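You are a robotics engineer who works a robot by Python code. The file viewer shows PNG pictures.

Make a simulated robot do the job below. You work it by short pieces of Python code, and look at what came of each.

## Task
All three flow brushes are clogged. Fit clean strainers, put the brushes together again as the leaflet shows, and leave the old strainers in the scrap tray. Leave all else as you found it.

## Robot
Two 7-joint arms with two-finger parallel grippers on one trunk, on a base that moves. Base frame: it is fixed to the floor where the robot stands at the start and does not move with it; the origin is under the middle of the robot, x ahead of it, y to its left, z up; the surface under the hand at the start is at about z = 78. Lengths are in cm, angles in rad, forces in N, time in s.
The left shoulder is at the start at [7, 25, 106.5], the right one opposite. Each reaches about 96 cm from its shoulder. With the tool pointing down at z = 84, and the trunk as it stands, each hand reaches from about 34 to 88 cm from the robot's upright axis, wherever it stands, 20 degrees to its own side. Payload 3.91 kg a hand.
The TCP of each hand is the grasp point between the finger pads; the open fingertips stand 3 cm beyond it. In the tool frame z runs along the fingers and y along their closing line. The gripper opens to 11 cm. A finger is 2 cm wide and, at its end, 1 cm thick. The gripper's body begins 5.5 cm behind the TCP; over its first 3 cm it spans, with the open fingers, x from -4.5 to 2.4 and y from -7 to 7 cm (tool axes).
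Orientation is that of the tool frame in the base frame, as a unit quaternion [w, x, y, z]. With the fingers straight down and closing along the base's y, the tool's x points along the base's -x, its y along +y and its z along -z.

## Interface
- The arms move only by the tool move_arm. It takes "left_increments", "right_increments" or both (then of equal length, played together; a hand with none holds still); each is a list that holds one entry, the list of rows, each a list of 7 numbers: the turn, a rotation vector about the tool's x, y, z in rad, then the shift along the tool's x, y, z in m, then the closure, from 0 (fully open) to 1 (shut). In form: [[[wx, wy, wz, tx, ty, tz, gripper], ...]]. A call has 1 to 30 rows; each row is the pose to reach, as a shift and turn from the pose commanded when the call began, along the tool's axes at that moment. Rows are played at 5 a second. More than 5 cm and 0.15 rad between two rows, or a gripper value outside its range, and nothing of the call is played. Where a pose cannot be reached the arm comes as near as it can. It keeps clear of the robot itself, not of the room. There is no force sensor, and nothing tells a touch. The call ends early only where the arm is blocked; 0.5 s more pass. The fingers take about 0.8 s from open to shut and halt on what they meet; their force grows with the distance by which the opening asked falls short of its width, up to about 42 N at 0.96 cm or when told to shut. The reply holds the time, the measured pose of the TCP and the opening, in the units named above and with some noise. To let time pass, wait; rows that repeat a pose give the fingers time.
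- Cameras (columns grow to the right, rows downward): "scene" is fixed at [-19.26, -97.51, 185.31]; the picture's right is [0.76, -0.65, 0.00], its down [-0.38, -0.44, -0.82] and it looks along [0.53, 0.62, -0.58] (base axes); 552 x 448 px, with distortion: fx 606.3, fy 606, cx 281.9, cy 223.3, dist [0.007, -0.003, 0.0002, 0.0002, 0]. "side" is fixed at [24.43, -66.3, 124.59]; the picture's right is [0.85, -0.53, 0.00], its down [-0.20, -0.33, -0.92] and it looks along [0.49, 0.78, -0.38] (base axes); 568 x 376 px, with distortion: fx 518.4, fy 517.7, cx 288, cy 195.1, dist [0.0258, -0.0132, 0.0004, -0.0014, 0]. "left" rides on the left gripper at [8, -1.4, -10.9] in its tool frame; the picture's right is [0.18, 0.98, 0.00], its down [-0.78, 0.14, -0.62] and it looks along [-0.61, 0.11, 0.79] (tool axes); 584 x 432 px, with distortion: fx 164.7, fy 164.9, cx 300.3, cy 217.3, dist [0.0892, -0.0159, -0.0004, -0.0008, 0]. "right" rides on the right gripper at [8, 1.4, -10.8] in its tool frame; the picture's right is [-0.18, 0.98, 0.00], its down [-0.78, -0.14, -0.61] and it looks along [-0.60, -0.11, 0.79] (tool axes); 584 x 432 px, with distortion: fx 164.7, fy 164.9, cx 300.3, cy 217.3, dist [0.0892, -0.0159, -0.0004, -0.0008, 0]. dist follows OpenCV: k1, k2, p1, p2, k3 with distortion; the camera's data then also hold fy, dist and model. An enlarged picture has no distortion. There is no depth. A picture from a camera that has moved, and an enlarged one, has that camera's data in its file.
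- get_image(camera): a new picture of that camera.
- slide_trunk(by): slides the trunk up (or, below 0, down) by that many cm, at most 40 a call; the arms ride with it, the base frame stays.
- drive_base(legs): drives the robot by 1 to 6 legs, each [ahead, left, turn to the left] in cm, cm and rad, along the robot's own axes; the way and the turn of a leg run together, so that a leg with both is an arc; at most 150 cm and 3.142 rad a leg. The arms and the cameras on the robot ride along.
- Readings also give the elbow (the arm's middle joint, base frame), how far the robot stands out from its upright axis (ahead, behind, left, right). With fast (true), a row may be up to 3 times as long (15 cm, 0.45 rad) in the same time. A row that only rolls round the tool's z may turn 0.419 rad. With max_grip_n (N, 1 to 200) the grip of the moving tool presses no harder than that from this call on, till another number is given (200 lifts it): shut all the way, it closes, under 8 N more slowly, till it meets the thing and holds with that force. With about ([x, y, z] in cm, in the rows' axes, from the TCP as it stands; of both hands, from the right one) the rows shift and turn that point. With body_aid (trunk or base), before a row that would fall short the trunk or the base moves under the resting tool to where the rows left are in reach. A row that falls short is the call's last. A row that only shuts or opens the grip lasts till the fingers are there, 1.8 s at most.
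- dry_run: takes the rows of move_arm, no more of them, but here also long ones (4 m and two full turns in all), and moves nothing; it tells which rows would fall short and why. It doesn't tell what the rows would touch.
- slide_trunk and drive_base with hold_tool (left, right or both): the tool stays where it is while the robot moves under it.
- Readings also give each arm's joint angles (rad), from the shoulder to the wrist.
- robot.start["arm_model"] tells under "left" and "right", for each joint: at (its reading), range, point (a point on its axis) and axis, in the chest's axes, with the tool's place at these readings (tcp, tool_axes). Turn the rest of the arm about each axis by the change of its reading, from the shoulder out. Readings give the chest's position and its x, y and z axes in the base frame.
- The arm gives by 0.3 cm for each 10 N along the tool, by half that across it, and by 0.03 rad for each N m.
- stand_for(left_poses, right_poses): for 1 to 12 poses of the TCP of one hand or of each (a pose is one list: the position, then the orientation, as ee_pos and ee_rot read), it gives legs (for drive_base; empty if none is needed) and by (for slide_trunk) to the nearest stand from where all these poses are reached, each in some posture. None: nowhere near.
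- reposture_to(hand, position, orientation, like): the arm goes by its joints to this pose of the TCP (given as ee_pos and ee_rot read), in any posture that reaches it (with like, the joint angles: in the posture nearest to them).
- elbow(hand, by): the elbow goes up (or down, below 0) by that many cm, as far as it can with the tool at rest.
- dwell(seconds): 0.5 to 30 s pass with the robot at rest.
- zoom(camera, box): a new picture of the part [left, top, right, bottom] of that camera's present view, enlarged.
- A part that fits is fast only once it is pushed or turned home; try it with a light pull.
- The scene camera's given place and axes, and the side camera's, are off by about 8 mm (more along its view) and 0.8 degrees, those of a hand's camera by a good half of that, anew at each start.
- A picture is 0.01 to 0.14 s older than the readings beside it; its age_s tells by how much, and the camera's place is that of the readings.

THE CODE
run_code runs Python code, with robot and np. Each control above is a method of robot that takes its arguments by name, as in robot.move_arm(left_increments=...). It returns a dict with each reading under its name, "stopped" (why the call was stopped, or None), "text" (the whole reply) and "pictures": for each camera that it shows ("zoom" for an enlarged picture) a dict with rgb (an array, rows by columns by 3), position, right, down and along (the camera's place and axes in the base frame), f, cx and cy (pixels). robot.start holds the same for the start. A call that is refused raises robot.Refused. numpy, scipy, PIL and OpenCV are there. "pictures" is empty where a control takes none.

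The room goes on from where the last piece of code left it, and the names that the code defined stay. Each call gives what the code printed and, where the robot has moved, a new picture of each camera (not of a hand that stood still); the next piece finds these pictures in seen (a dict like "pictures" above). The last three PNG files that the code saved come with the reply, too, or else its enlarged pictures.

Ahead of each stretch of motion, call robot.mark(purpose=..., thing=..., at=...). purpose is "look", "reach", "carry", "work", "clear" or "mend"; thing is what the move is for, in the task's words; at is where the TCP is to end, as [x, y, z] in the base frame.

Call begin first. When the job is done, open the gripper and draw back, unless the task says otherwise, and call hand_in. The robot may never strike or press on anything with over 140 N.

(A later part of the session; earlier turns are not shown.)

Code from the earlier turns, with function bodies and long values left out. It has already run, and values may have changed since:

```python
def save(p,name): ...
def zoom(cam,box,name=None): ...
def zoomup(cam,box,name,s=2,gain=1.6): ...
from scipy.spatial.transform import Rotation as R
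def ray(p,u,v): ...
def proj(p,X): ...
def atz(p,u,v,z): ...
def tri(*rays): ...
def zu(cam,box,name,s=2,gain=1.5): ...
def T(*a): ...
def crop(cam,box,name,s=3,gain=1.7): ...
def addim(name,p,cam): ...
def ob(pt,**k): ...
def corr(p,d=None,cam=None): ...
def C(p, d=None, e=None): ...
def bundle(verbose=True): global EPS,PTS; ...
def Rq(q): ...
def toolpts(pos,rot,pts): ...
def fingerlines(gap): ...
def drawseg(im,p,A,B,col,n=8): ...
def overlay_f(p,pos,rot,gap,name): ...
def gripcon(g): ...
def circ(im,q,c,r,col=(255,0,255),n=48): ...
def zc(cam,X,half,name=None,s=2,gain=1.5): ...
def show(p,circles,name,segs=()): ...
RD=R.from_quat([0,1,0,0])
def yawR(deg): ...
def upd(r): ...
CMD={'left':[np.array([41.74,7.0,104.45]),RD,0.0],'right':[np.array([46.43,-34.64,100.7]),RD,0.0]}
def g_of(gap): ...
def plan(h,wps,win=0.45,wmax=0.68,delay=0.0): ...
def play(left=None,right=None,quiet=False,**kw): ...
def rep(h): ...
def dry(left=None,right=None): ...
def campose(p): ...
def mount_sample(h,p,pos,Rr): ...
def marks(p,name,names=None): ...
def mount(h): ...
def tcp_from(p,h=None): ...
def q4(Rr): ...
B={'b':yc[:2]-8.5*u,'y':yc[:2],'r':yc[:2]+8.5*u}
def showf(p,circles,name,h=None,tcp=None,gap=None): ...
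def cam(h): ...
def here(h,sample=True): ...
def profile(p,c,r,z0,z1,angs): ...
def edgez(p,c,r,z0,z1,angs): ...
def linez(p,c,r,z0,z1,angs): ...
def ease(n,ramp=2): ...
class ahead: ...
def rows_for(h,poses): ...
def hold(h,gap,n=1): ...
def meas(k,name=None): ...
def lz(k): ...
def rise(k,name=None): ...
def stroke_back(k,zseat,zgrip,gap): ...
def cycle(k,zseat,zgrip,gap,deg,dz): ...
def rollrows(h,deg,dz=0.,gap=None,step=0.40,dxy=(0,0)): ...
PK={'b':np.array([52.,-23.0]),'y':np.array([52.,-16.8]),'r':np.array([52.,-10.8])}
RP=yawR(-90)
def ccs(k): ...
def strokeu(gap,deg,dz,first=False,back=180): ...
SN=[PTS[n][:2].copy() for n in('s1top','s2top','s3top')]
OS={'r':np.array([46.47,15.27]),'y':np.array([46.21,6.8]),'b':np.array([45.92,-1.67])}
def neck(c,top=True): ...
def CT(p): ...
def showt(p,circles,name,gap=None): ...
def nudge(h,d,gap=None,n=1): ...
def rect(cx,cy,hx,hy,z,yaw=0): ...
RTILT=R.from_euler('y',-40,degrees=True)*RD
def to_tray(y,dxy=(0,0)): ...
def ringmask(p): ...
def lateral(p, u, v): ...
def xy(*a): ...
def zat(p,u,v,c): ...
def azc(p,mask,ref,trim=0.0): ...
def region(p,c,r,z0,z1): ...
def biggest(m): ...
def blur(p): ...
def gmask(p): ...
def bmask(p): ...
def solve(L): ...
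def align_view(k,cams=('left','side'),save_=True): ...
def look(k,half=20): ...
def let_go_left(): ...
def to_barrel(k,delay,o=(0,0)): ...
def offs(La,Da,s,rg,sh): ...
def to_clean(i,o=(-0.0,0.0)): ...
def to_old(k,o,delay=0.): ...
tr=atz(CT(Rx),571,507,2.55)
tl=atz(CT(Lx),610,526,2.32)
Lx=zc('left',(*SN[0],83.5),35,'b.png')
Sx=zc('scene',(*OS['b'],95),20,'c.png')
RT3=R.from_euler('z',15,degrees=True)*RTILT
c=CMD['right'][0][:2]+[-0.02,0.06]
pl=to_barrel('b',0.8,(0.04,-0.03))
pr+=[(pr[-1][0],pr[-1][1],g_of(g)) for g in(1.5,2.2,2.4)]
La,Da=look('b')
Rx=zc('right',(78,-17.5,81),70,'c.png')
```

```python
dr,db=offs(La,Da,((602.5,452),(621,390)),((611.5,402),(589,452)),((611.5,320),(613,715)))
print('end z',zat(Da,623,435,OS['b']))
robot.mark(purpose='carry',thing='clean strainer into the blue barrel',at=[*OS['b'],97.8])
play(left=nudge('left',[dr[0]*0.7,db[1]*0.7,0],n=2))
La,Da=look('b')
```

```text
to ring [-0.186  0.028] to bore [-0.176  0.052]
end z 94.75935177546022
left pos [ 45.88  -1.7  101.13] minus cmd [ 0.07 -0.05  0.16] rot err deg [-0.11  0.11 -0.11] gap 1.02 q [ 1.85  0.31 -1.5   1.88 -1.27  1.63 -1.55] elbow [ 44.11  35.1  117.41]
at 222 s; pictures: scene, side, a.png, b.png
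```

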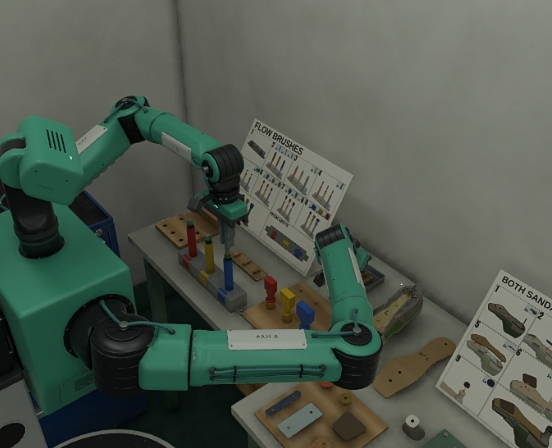

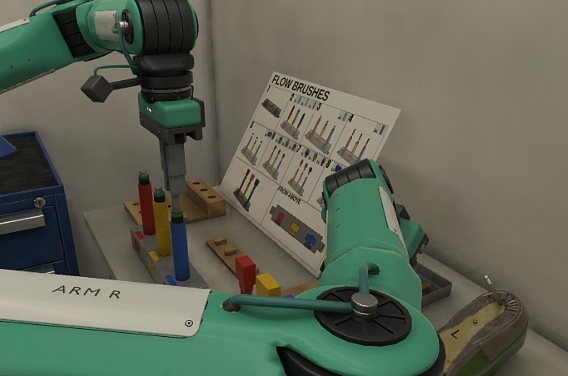

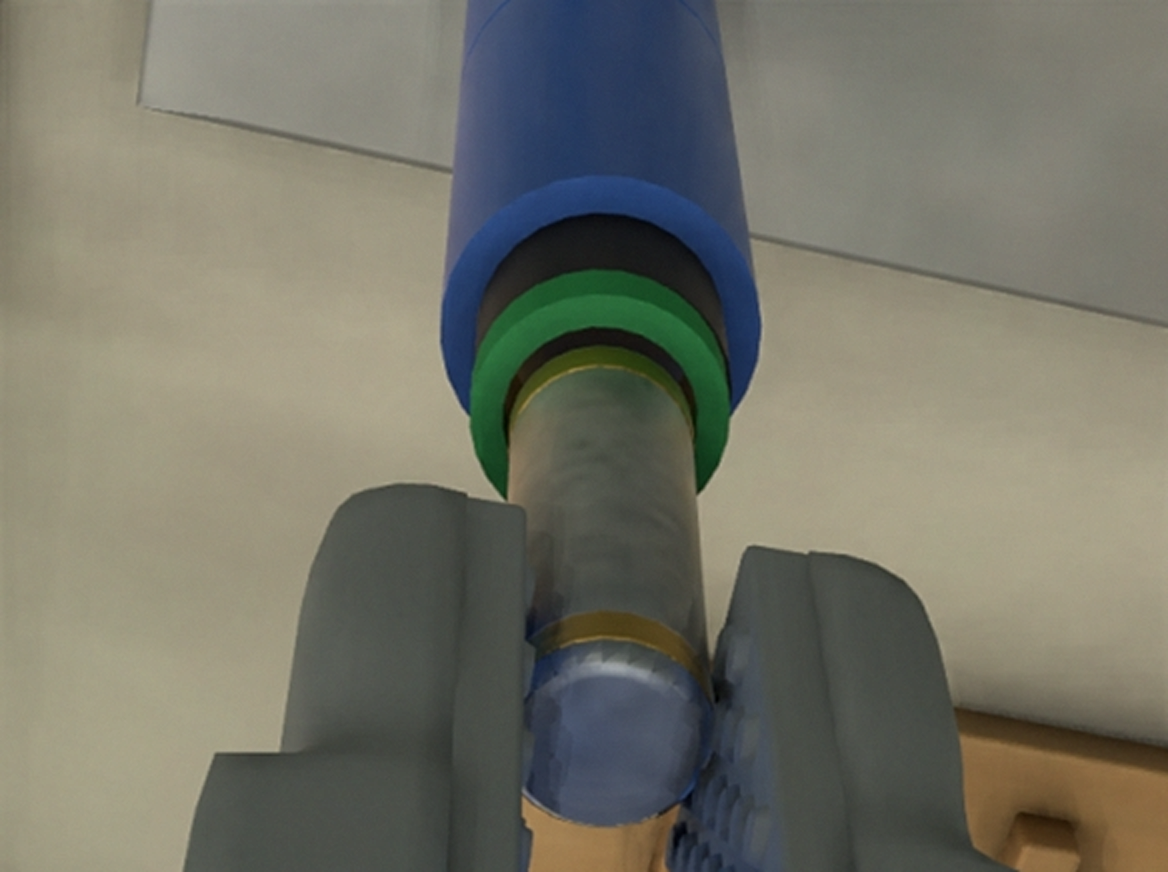

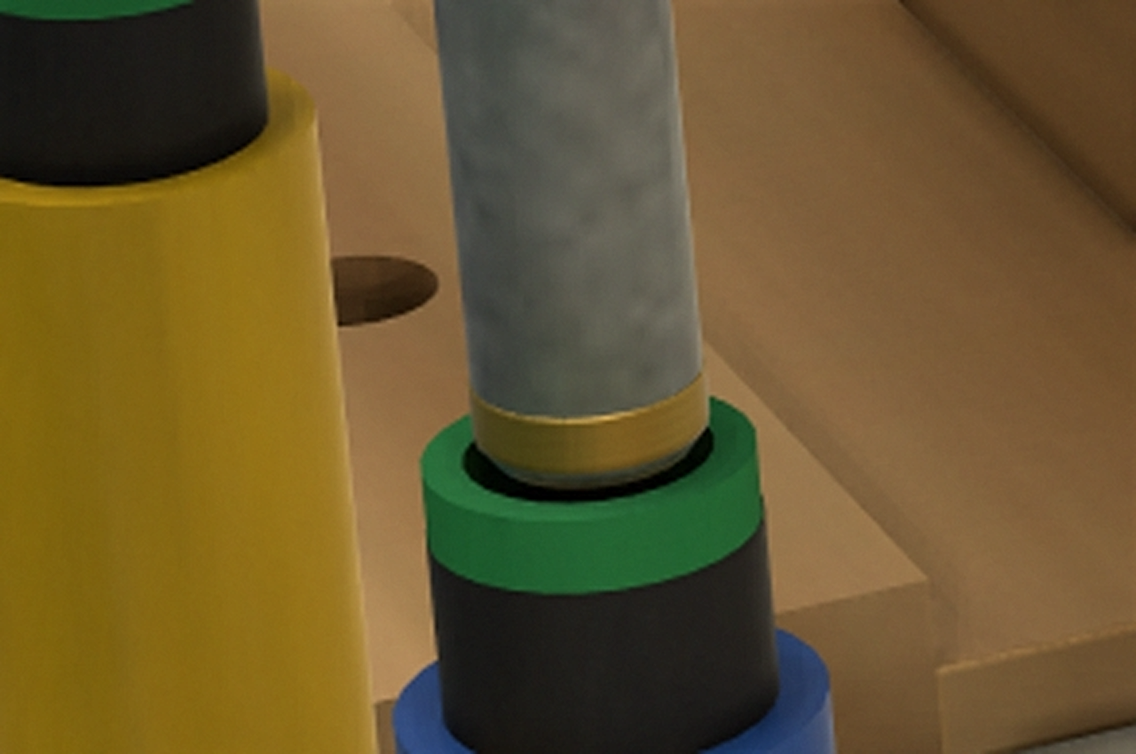

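```python
c=CMD['left'][0][:2].copy(); z=CMD['left'][0][2]
play(left=plan('left',[((*c,z-0.9),None,None,1.2)],win=0.2))
La,Da=look('b')
```

```text
left pos [ 45.74  -1.57 100.17] minus cmd [-0.07  0.08  0.1 ] rot err deg [ 0.    0.11 -0.11] gap 1.02 q [ 1.85  0.31 -1.52  1.89 -1.28  1.61 -1.55] elbow [ 44.05  35.34 117.35]
at 224 s; pictures: scene, left, side, a.png, b.png
```

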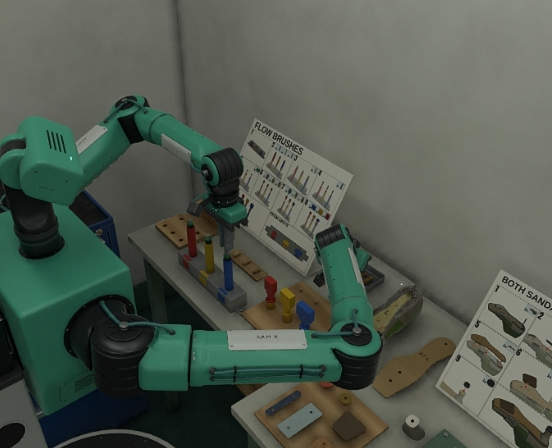

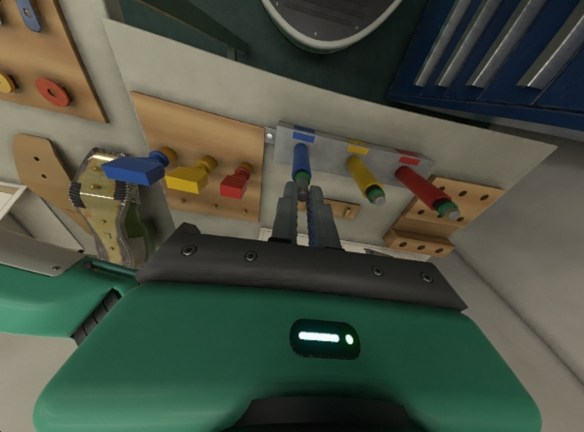

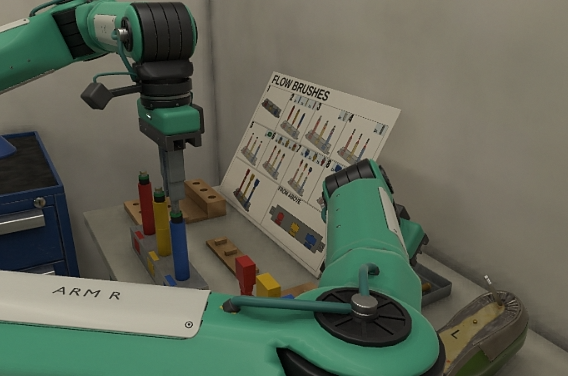

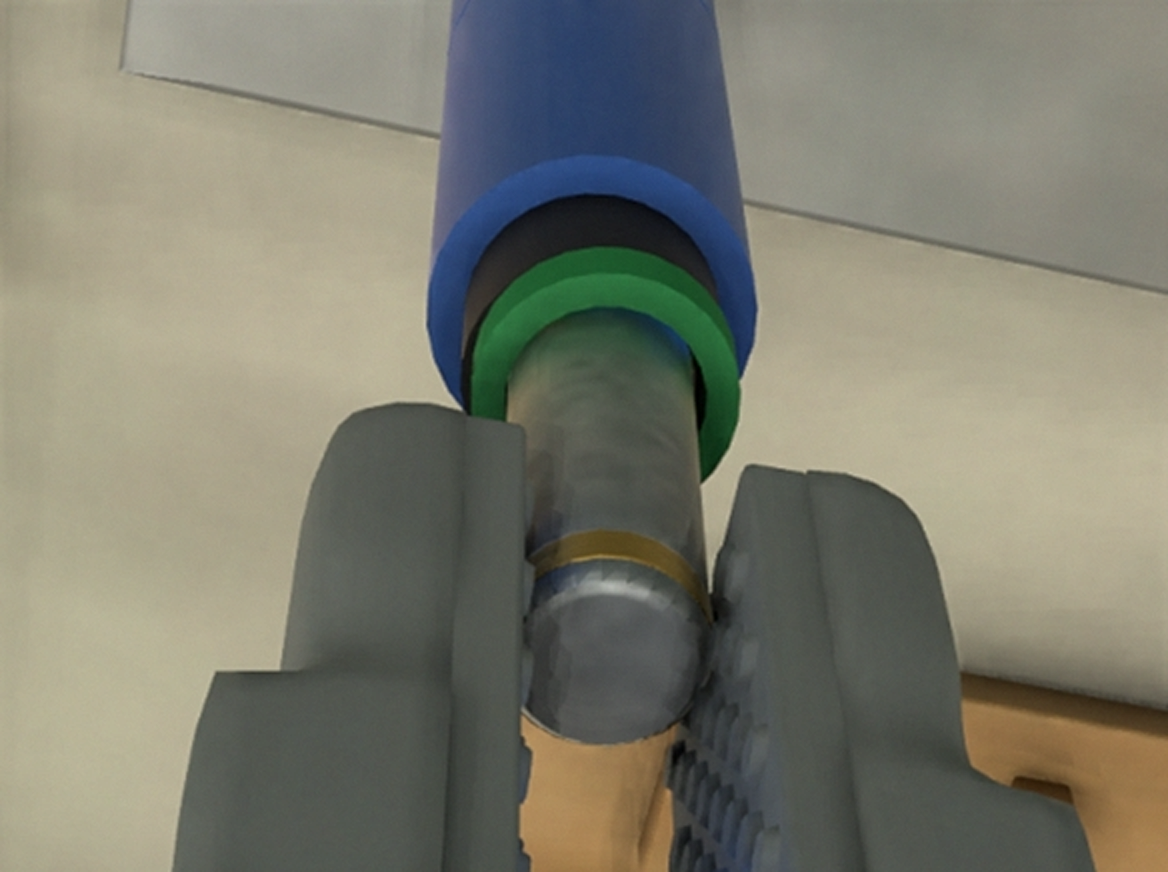

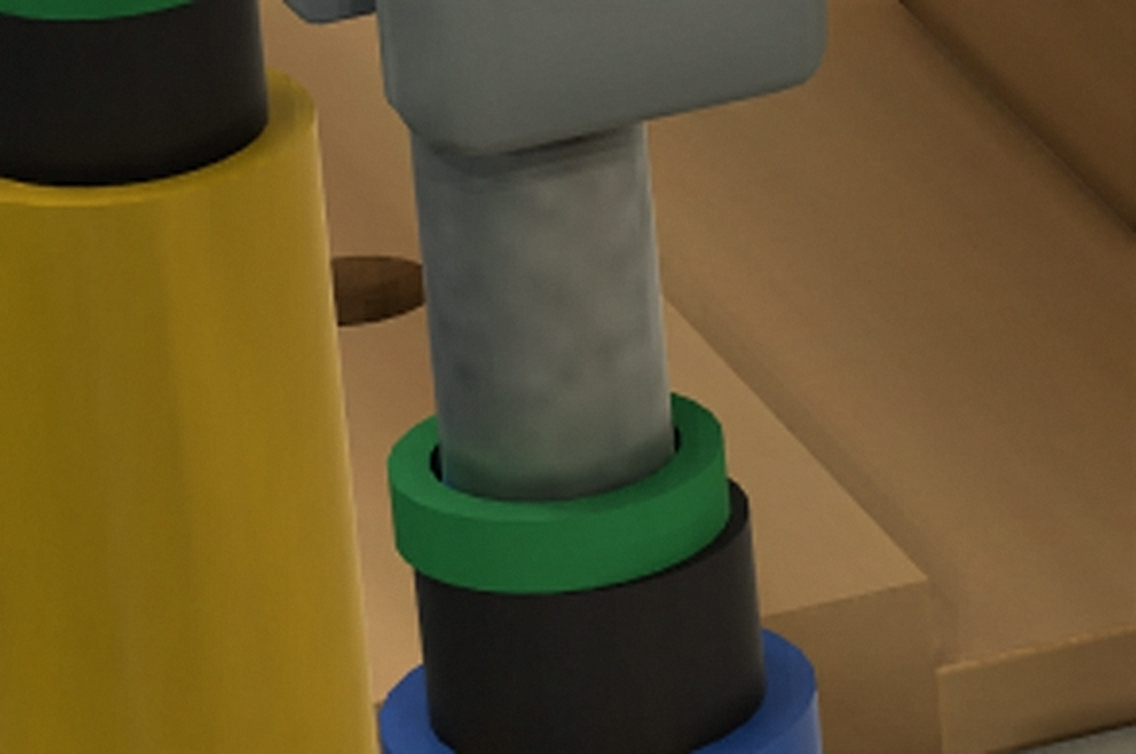

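```python
c=CMD['left'][0][:2]+[0.12,-0.04]
play(left=plan('left',[((*c,99.7),None,None,1.5),((*c,97.8),None,None,2)],win=0.3))
La,Da=look('b')
```

```text
left pos [45.86 -1.58 97.95] minus cmd [-0.07  0.11  0.15] rot err deg [-0.11  0.11 -0.11] gap 1.02 q [ 1.82  0.32 -1.55  1.91 -1.32  1.59 -1.55] elbow [ 44.35  35.77 115.85]
at 226 s; pictures: scene, left, side, a.png, b.png
```

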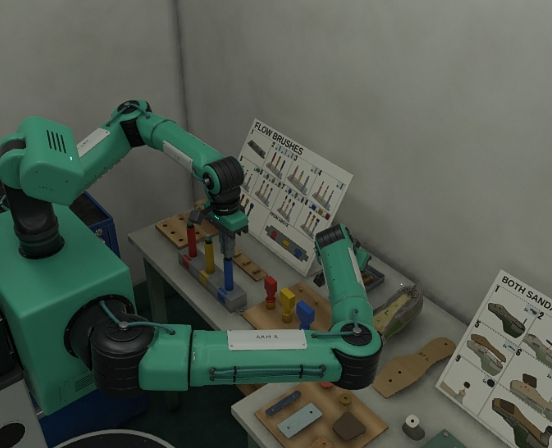

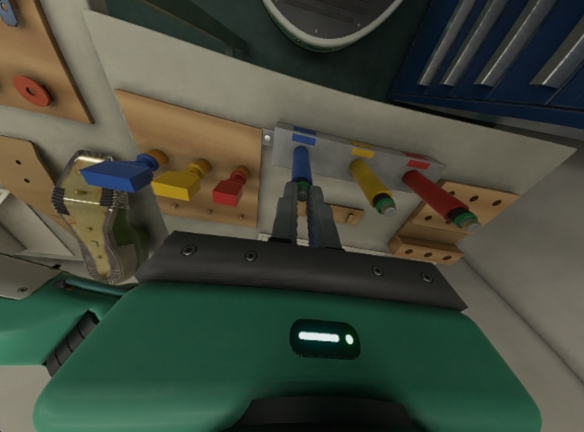

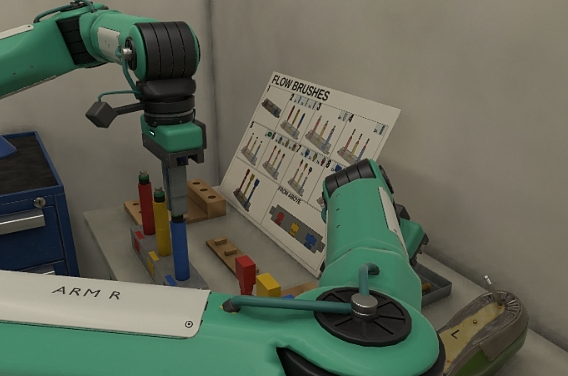

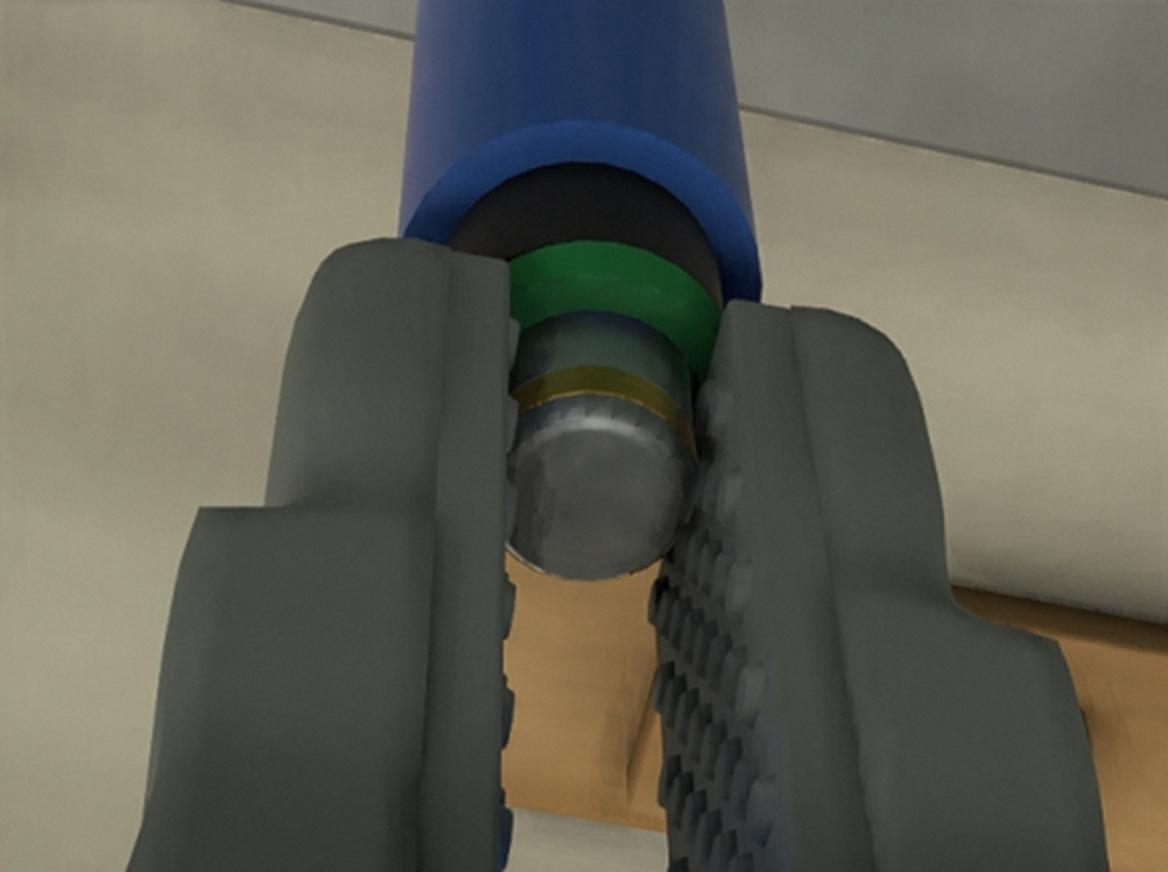

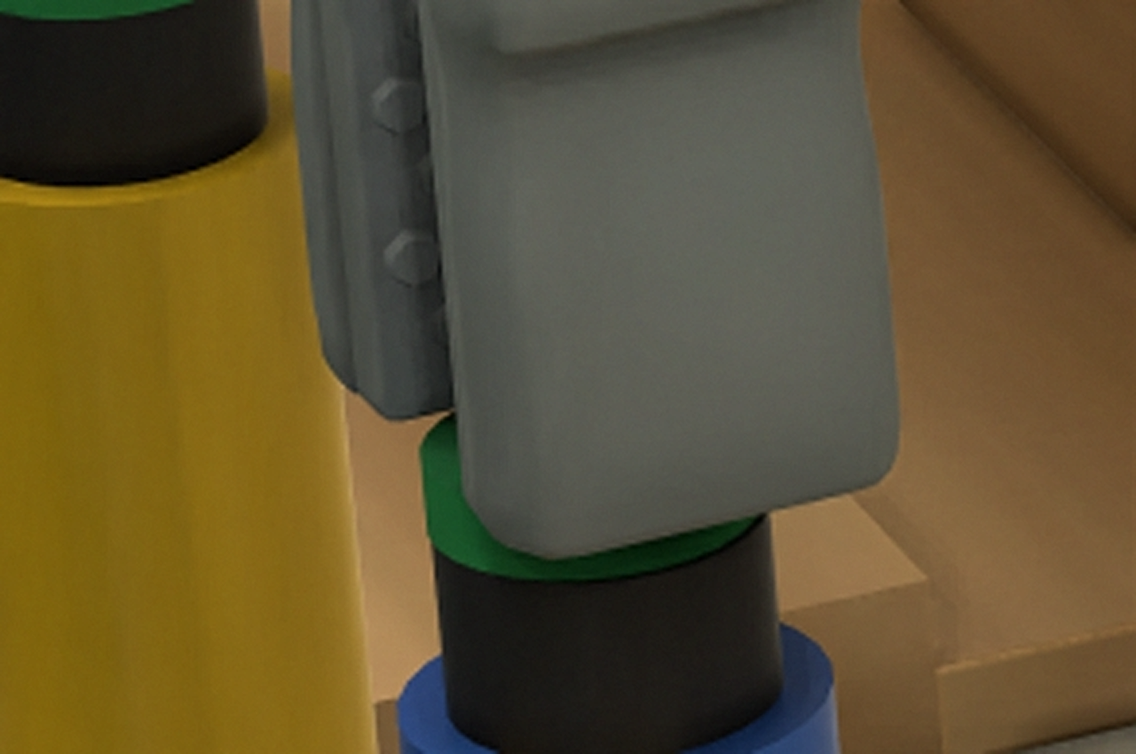

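```python
let_go_left()
robot.mark(purpose='reach',thing='red collar with head and cap (left hand draws back)',at=[*PK['r'],84.45])
s=CMD['left'][0]
pl=plan('left',[((*s[:2],101.5),None,None,8),((48,14,105),None,5,20),((50,40,104),None,11,20)],win=0.4)
pr=plan('right',[((73.6,-16.6,90),None,None,10),((65,-18,97),R.from_euler('z',-10,degrees=True)*R.from_euler('y',-20,degrees=True)*RD,None,16),((54,-12,97),yawR(-80),4.2,16),((*PK['r'],94.5),RP,None,12),((*PK['r'],87),None,None,10),((*PK['r'],84.42),None,3.6,5)],win=0.4)
print(np.round([np.linalg.norm(a[0]-b[0]) for a,b in zip(pl,pr)],0)); dry(pl,pr)
play(pl,pr)
here('right')
Rx=zc('right',(*PK['r'],81.5),45); showt(Rx,[((0,0,3.85),1.2),((0,0,1.15),1.21)],'a.png')
Sx=zc('scene',(*B['y'],94),35,'b.png')
Dx=zc('side',(*B['y'],94),47,'c.png')
```

```text
[35. 35. 34. 34. 34. 35. 37. 39. 41. 44. 46. 49. 52. 54. 54.]
26 rows: every row is in reach
left pos [ 49.92  40.18 104.28] minus cmd [-0.08  0.18  0.28] rot err deg [ 0.11 -0.11  0.  ] gap 10.78 q [ 1.87  1.22 -1.47  1.9  -1.35  1.89 -2.41] elbow [ 21.95  61.68 111.29]
right pos [ 51.96 -10.64  84.52] minus cmd [-0.04  0.16  0.1 ] rot err deg [-0.    0.16 -0.16] gap 3.57 q [ 1.45  0.61 -1.5   1.94 -1.66  1.61 -0.24] elbow [ 41.08 -46.21 102.86]
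right cam tcp [ 51.95 -10.85  84.55] minus cmd [-0.05 -0.05  0.13] rot err [-0.02  0.17 -0.12] gap 3.57
at 233 s; pictures: scene, right, left, side, a.png, b.png, c.png
```

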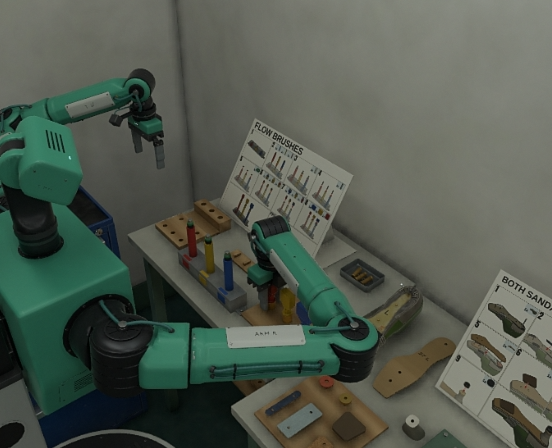

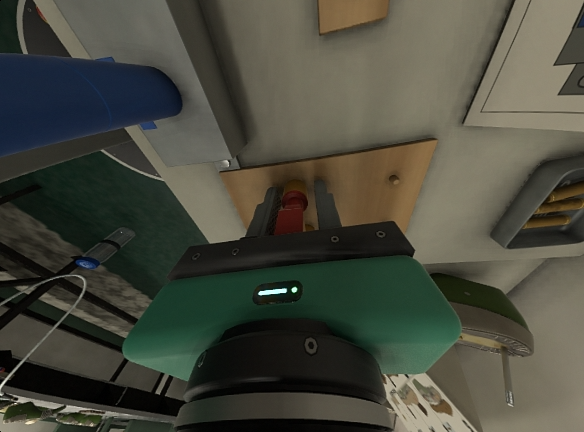

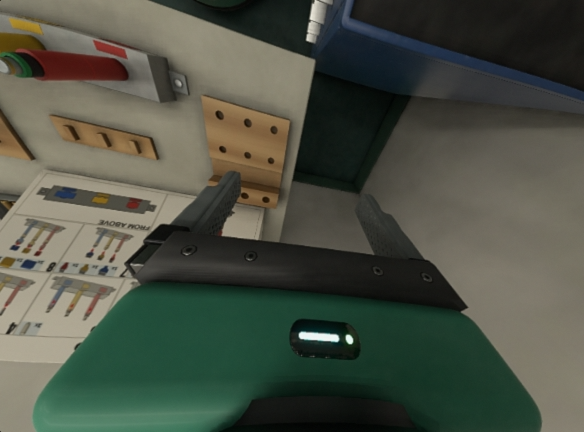

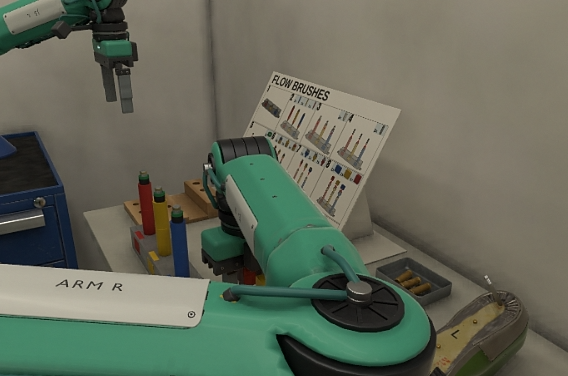

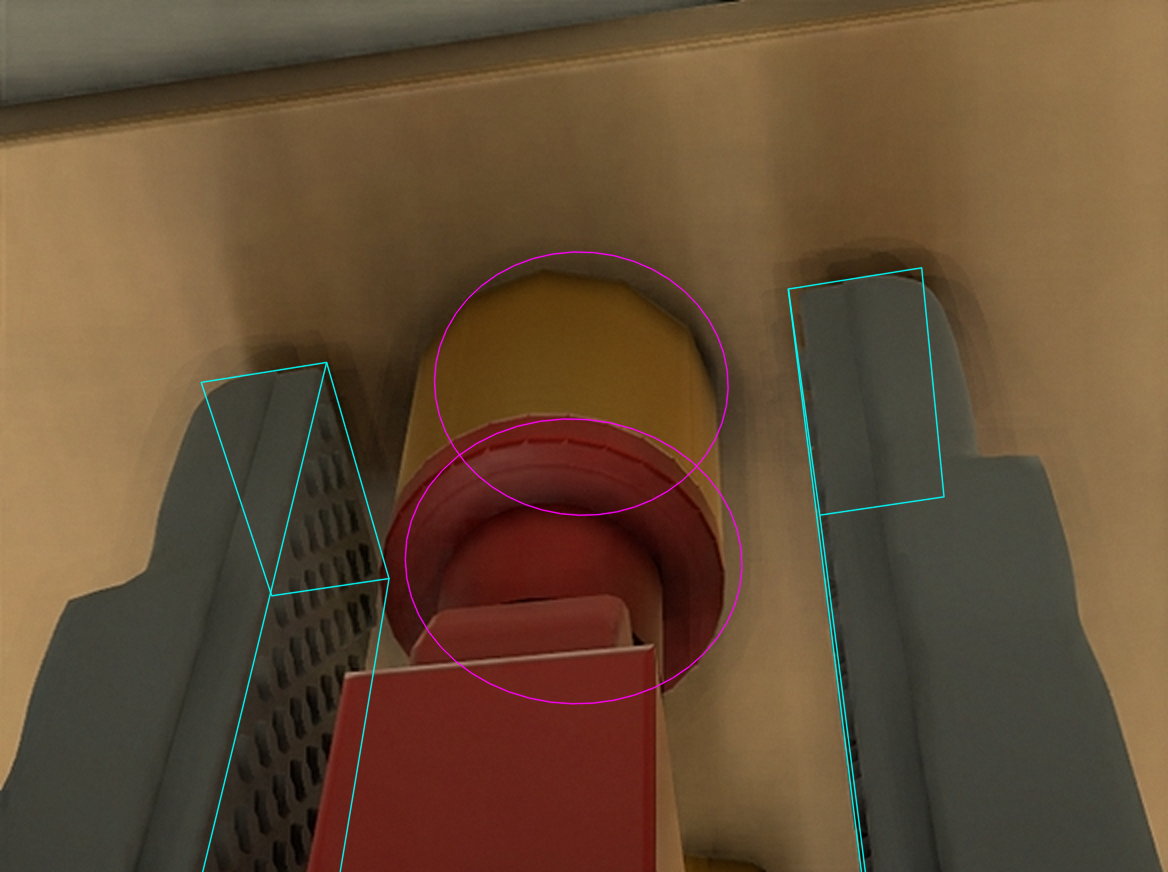

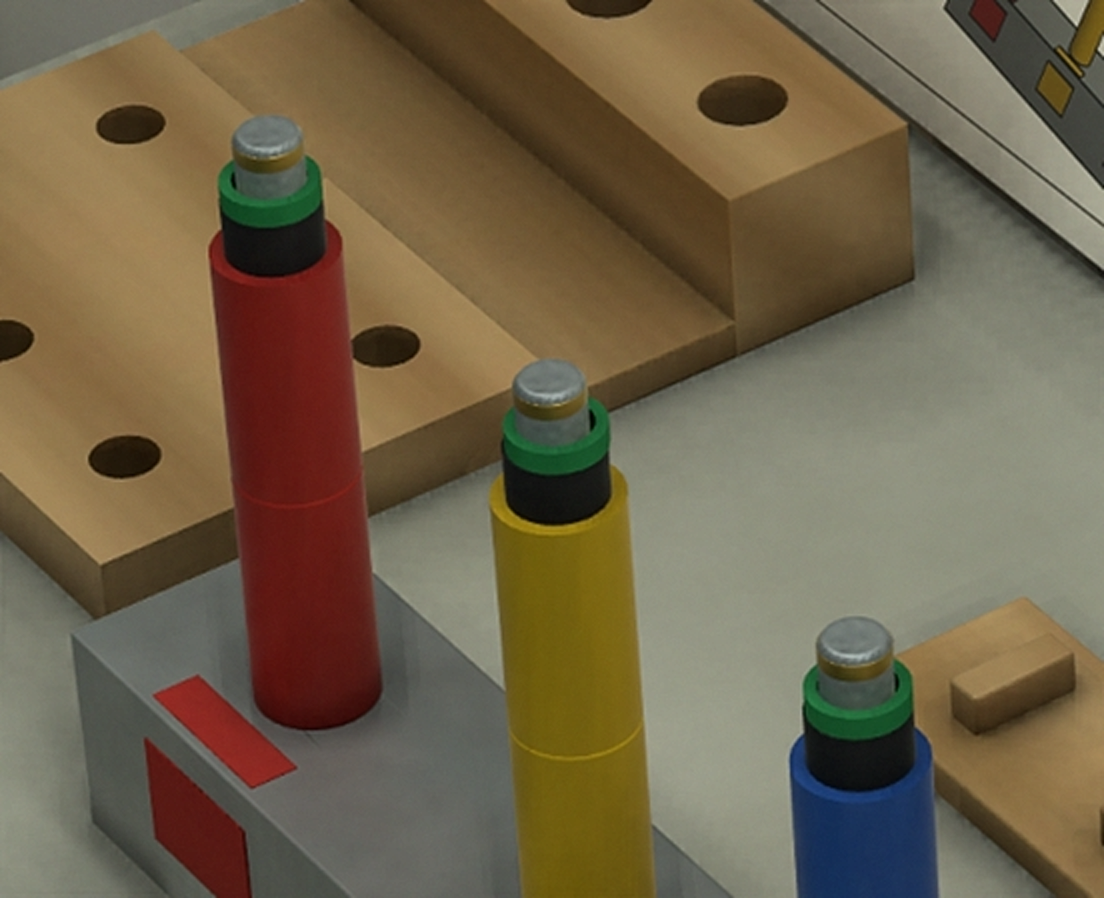

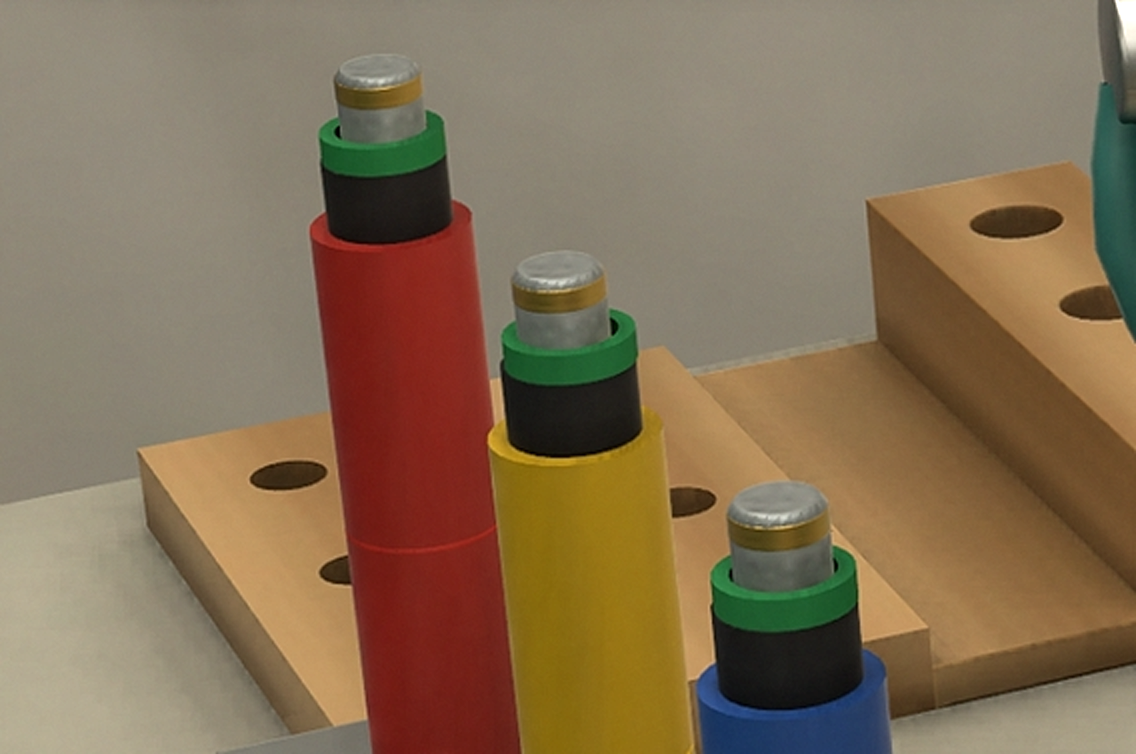

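```python
p=cam('right'); 
showf(p,[((51.87,-10.8,80.6),1.2),((51.87,-10.8,83.3),1.2)],'a.png')
ps=zc('side',(52,-12,84),70,'b.png')
pc=zc('scene',(50,-5,88),90,'c.png')
here('right')
```

```text
right cam tcp [ 51.95 -10.85  84.55] minus cmd [-0.05 -0.05  0.13] rot err [-0.02  0.17 -0.13] gap 3.57
at 233 s; pictures: a.png, b.png, c.png
```

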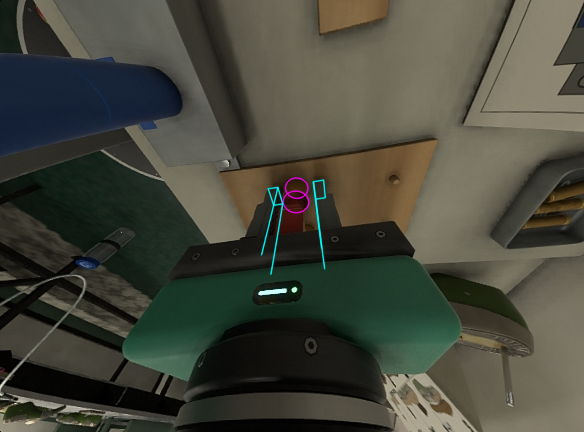

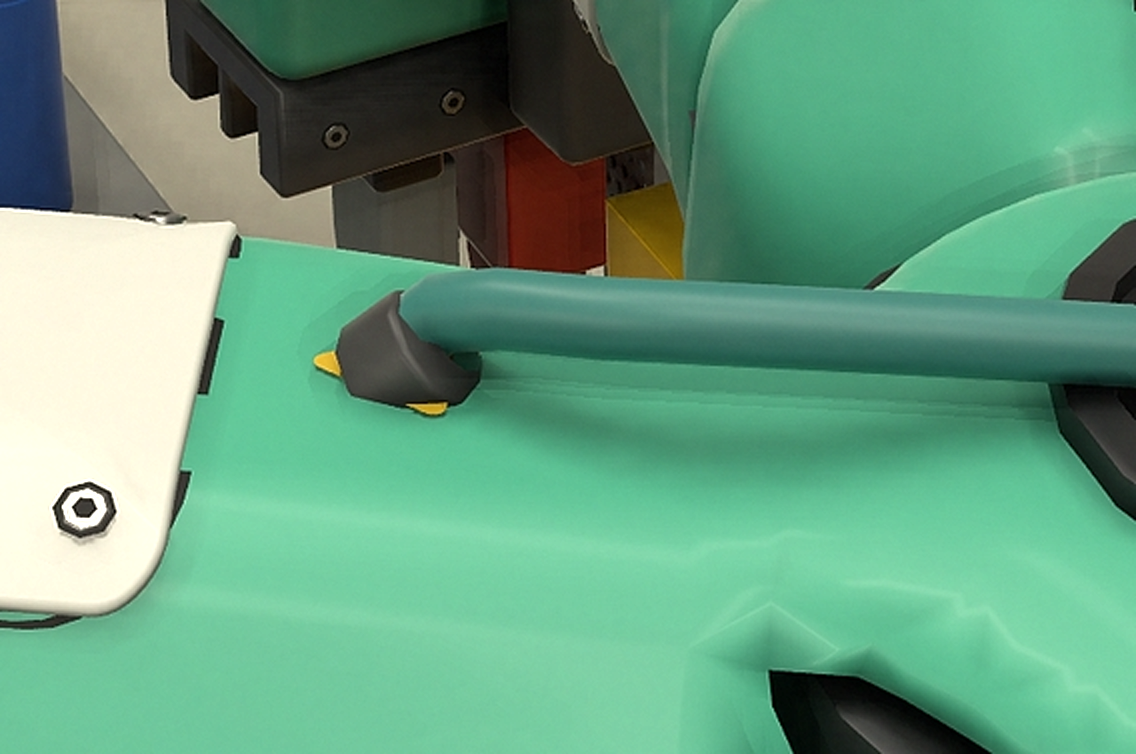

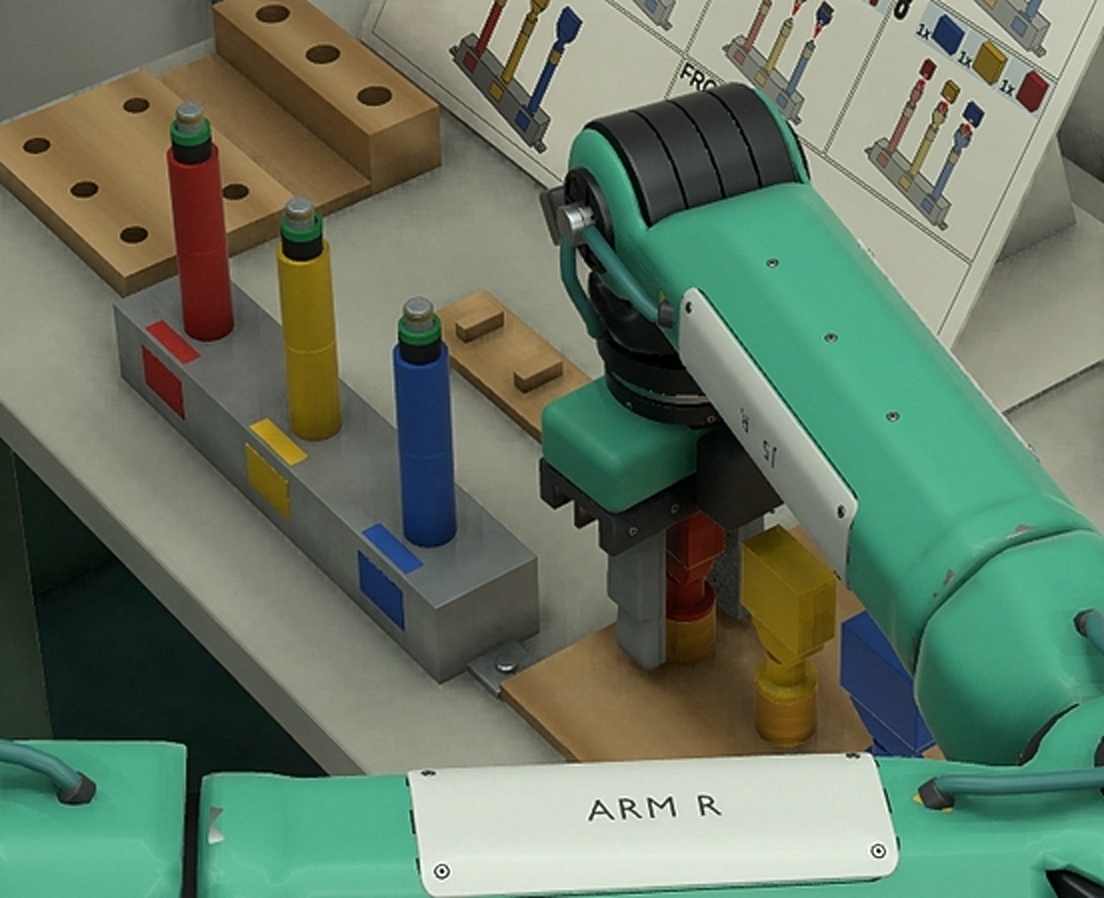

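```python
robot.mark(purpose='reach',thing='red collar with head and cap',at=[51.88,-10.83,84.42])
with ahead('right') as a:
    a.add(nudge('right',(-0.10,-0.02,0),2.9,1)); a.add(hold('right',0))
play(right=a.rows,max_grip_n=200)
here('right')
p=zu('right',[250,160,346,240],None); p['cam']='right'
showt(p,[((0,0,3.85),1.2),((0,0,1.15),1.2)],'a.png')
pc=zc('scene',(52,-11,84),40,'c.png')
```

```text
right pos [ 51.9  -10.74  84.48] minus cmd [0.   0.08 0.06] rot err deg [-0.    0.32 -0.16] gap 2.36 q [ 1.45  0.61 -1.5   1.94 -1.66  1.61 -0.24] elbow [ 40.69 -46.06 102.54]
right cam tcp [ 51.98 -10.85  84.39] minus cmd [ 0.08 -0.03 -0.03] rot err [-0.07  0.29 -0.21] gap 2.36
at 234 s; pictures: scene, right, side, a.png, c.png
```

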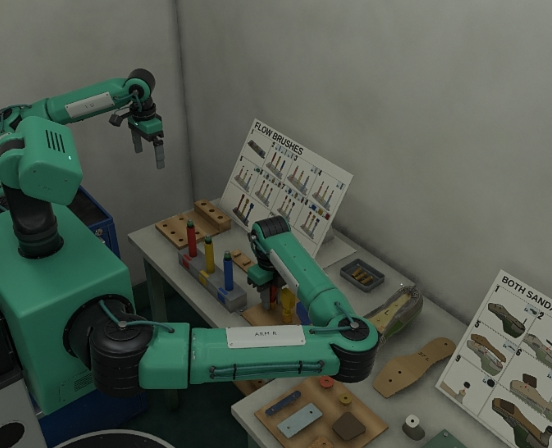

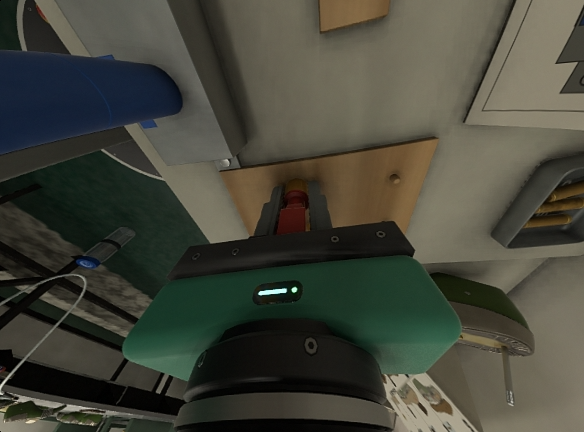

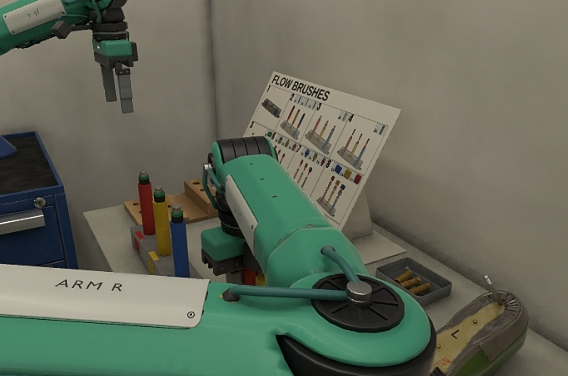

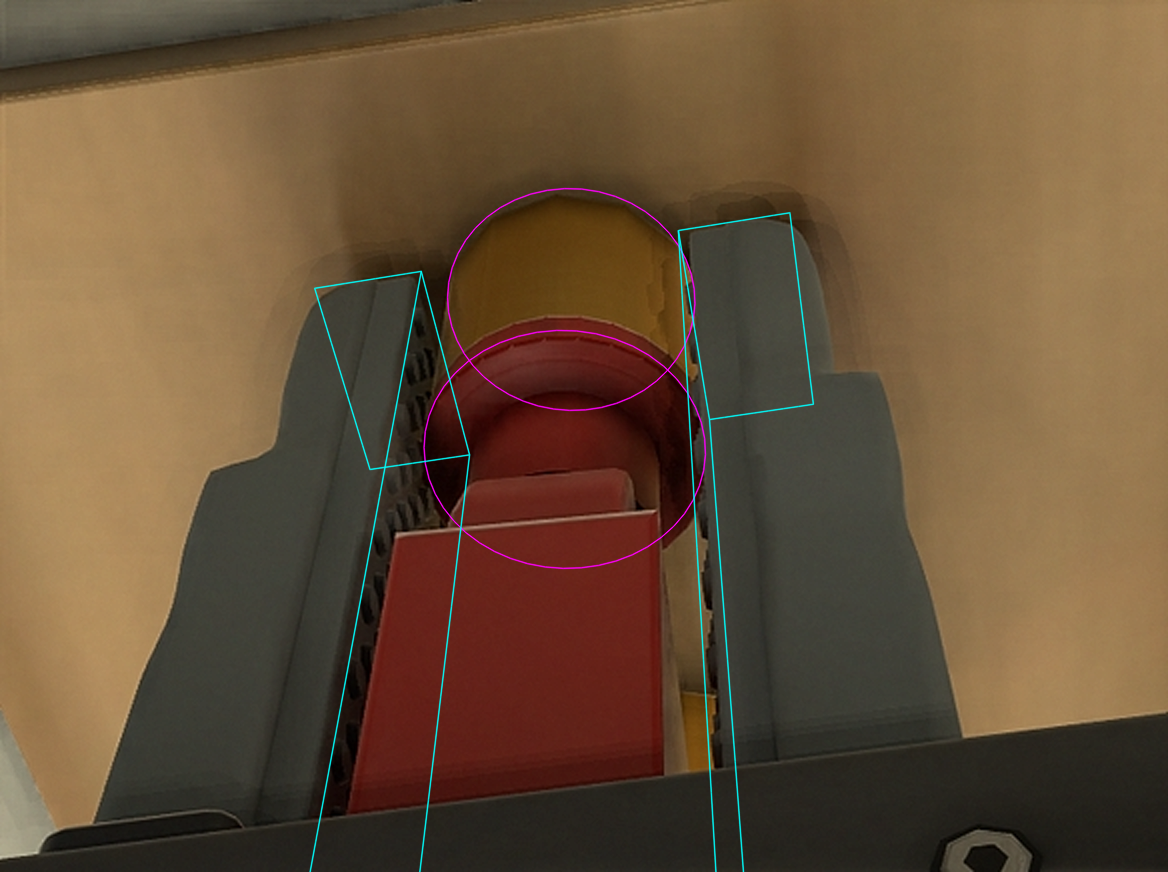

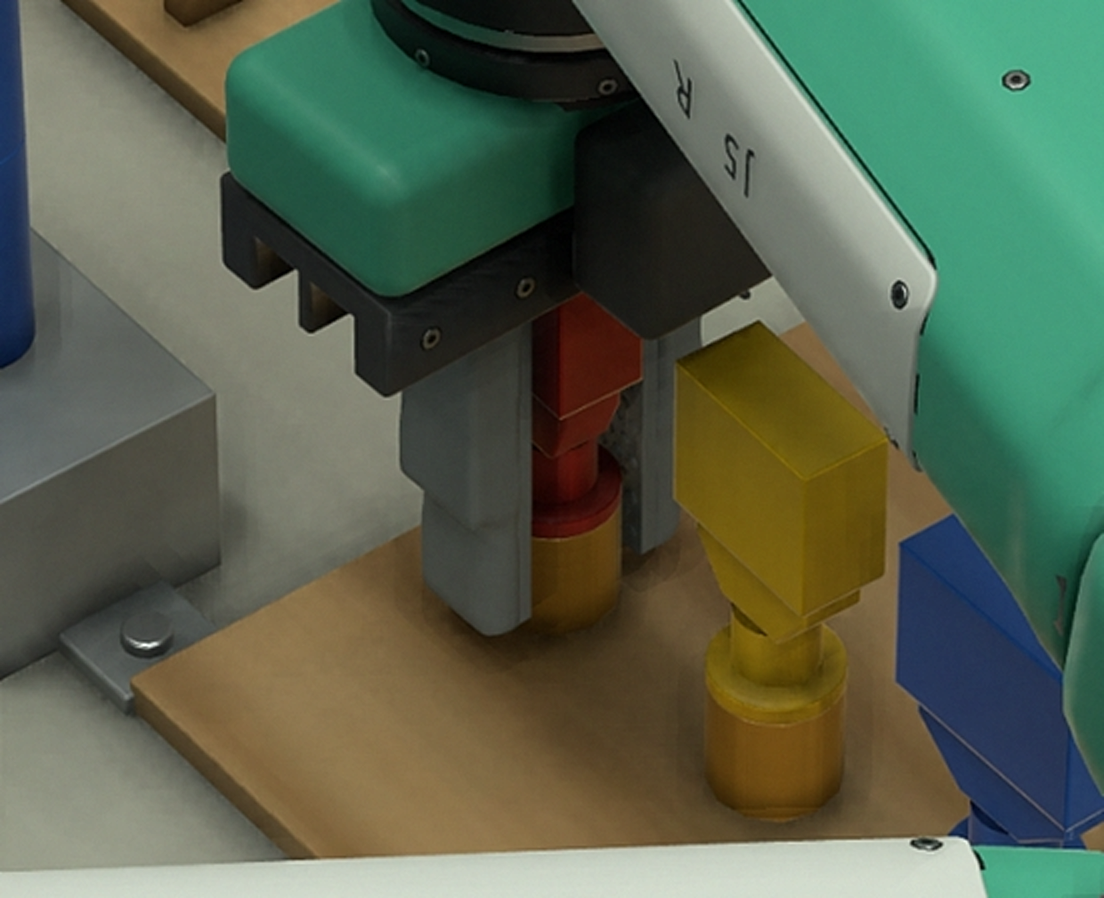

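```python
tg=np.array([46.47+0.12,15.28-0.03,99.75])
robot.mark(purpose='carry',thing='red collar with head and cap',at=tg.tolist())
P=plan('right',[((51.9,-10.8,87),None,None,10),((51.9,-10,96),None,None,18),((50.5,-2,101.6),None,None,20),((tg[0],tg[1],101.6),None,None,20),(tg,None,None,5)])
print(len(P)); print(dry(right=P))
play(right=P)
here('right')
p=zu('right',[255,140,345,215],None); p['cam']='right'
showf(p,[((*B['r'],93.33),1.1),((*OS['r'],94.72),0.84),((*B['r'],84.03),1.1)],'a.png')
pc=zc('scene',(*B['r'],95.5),46,'c.png')
```

```text
15
15 rows: every row is in reach
None
right pos [46.68 15.36 99.69] minus cmd [ 0.09  0.11 -0.06] rot err deg [-0.    0.32 -0.16] gap 2.36 q [ 1.77 -0.04 -1.45  1.56 -1.37  1.68  0.05] elbow [ 46.11 -21.43 114.12]
right cam tcp [46.57 15.29 99.72] minus cmd [-0.02  0.04 -0.03] rot err [-0.04  0.27 -0.1 ] gap 2.36
at 237 s; pictures: scene, right, side, a.png, c.png
```

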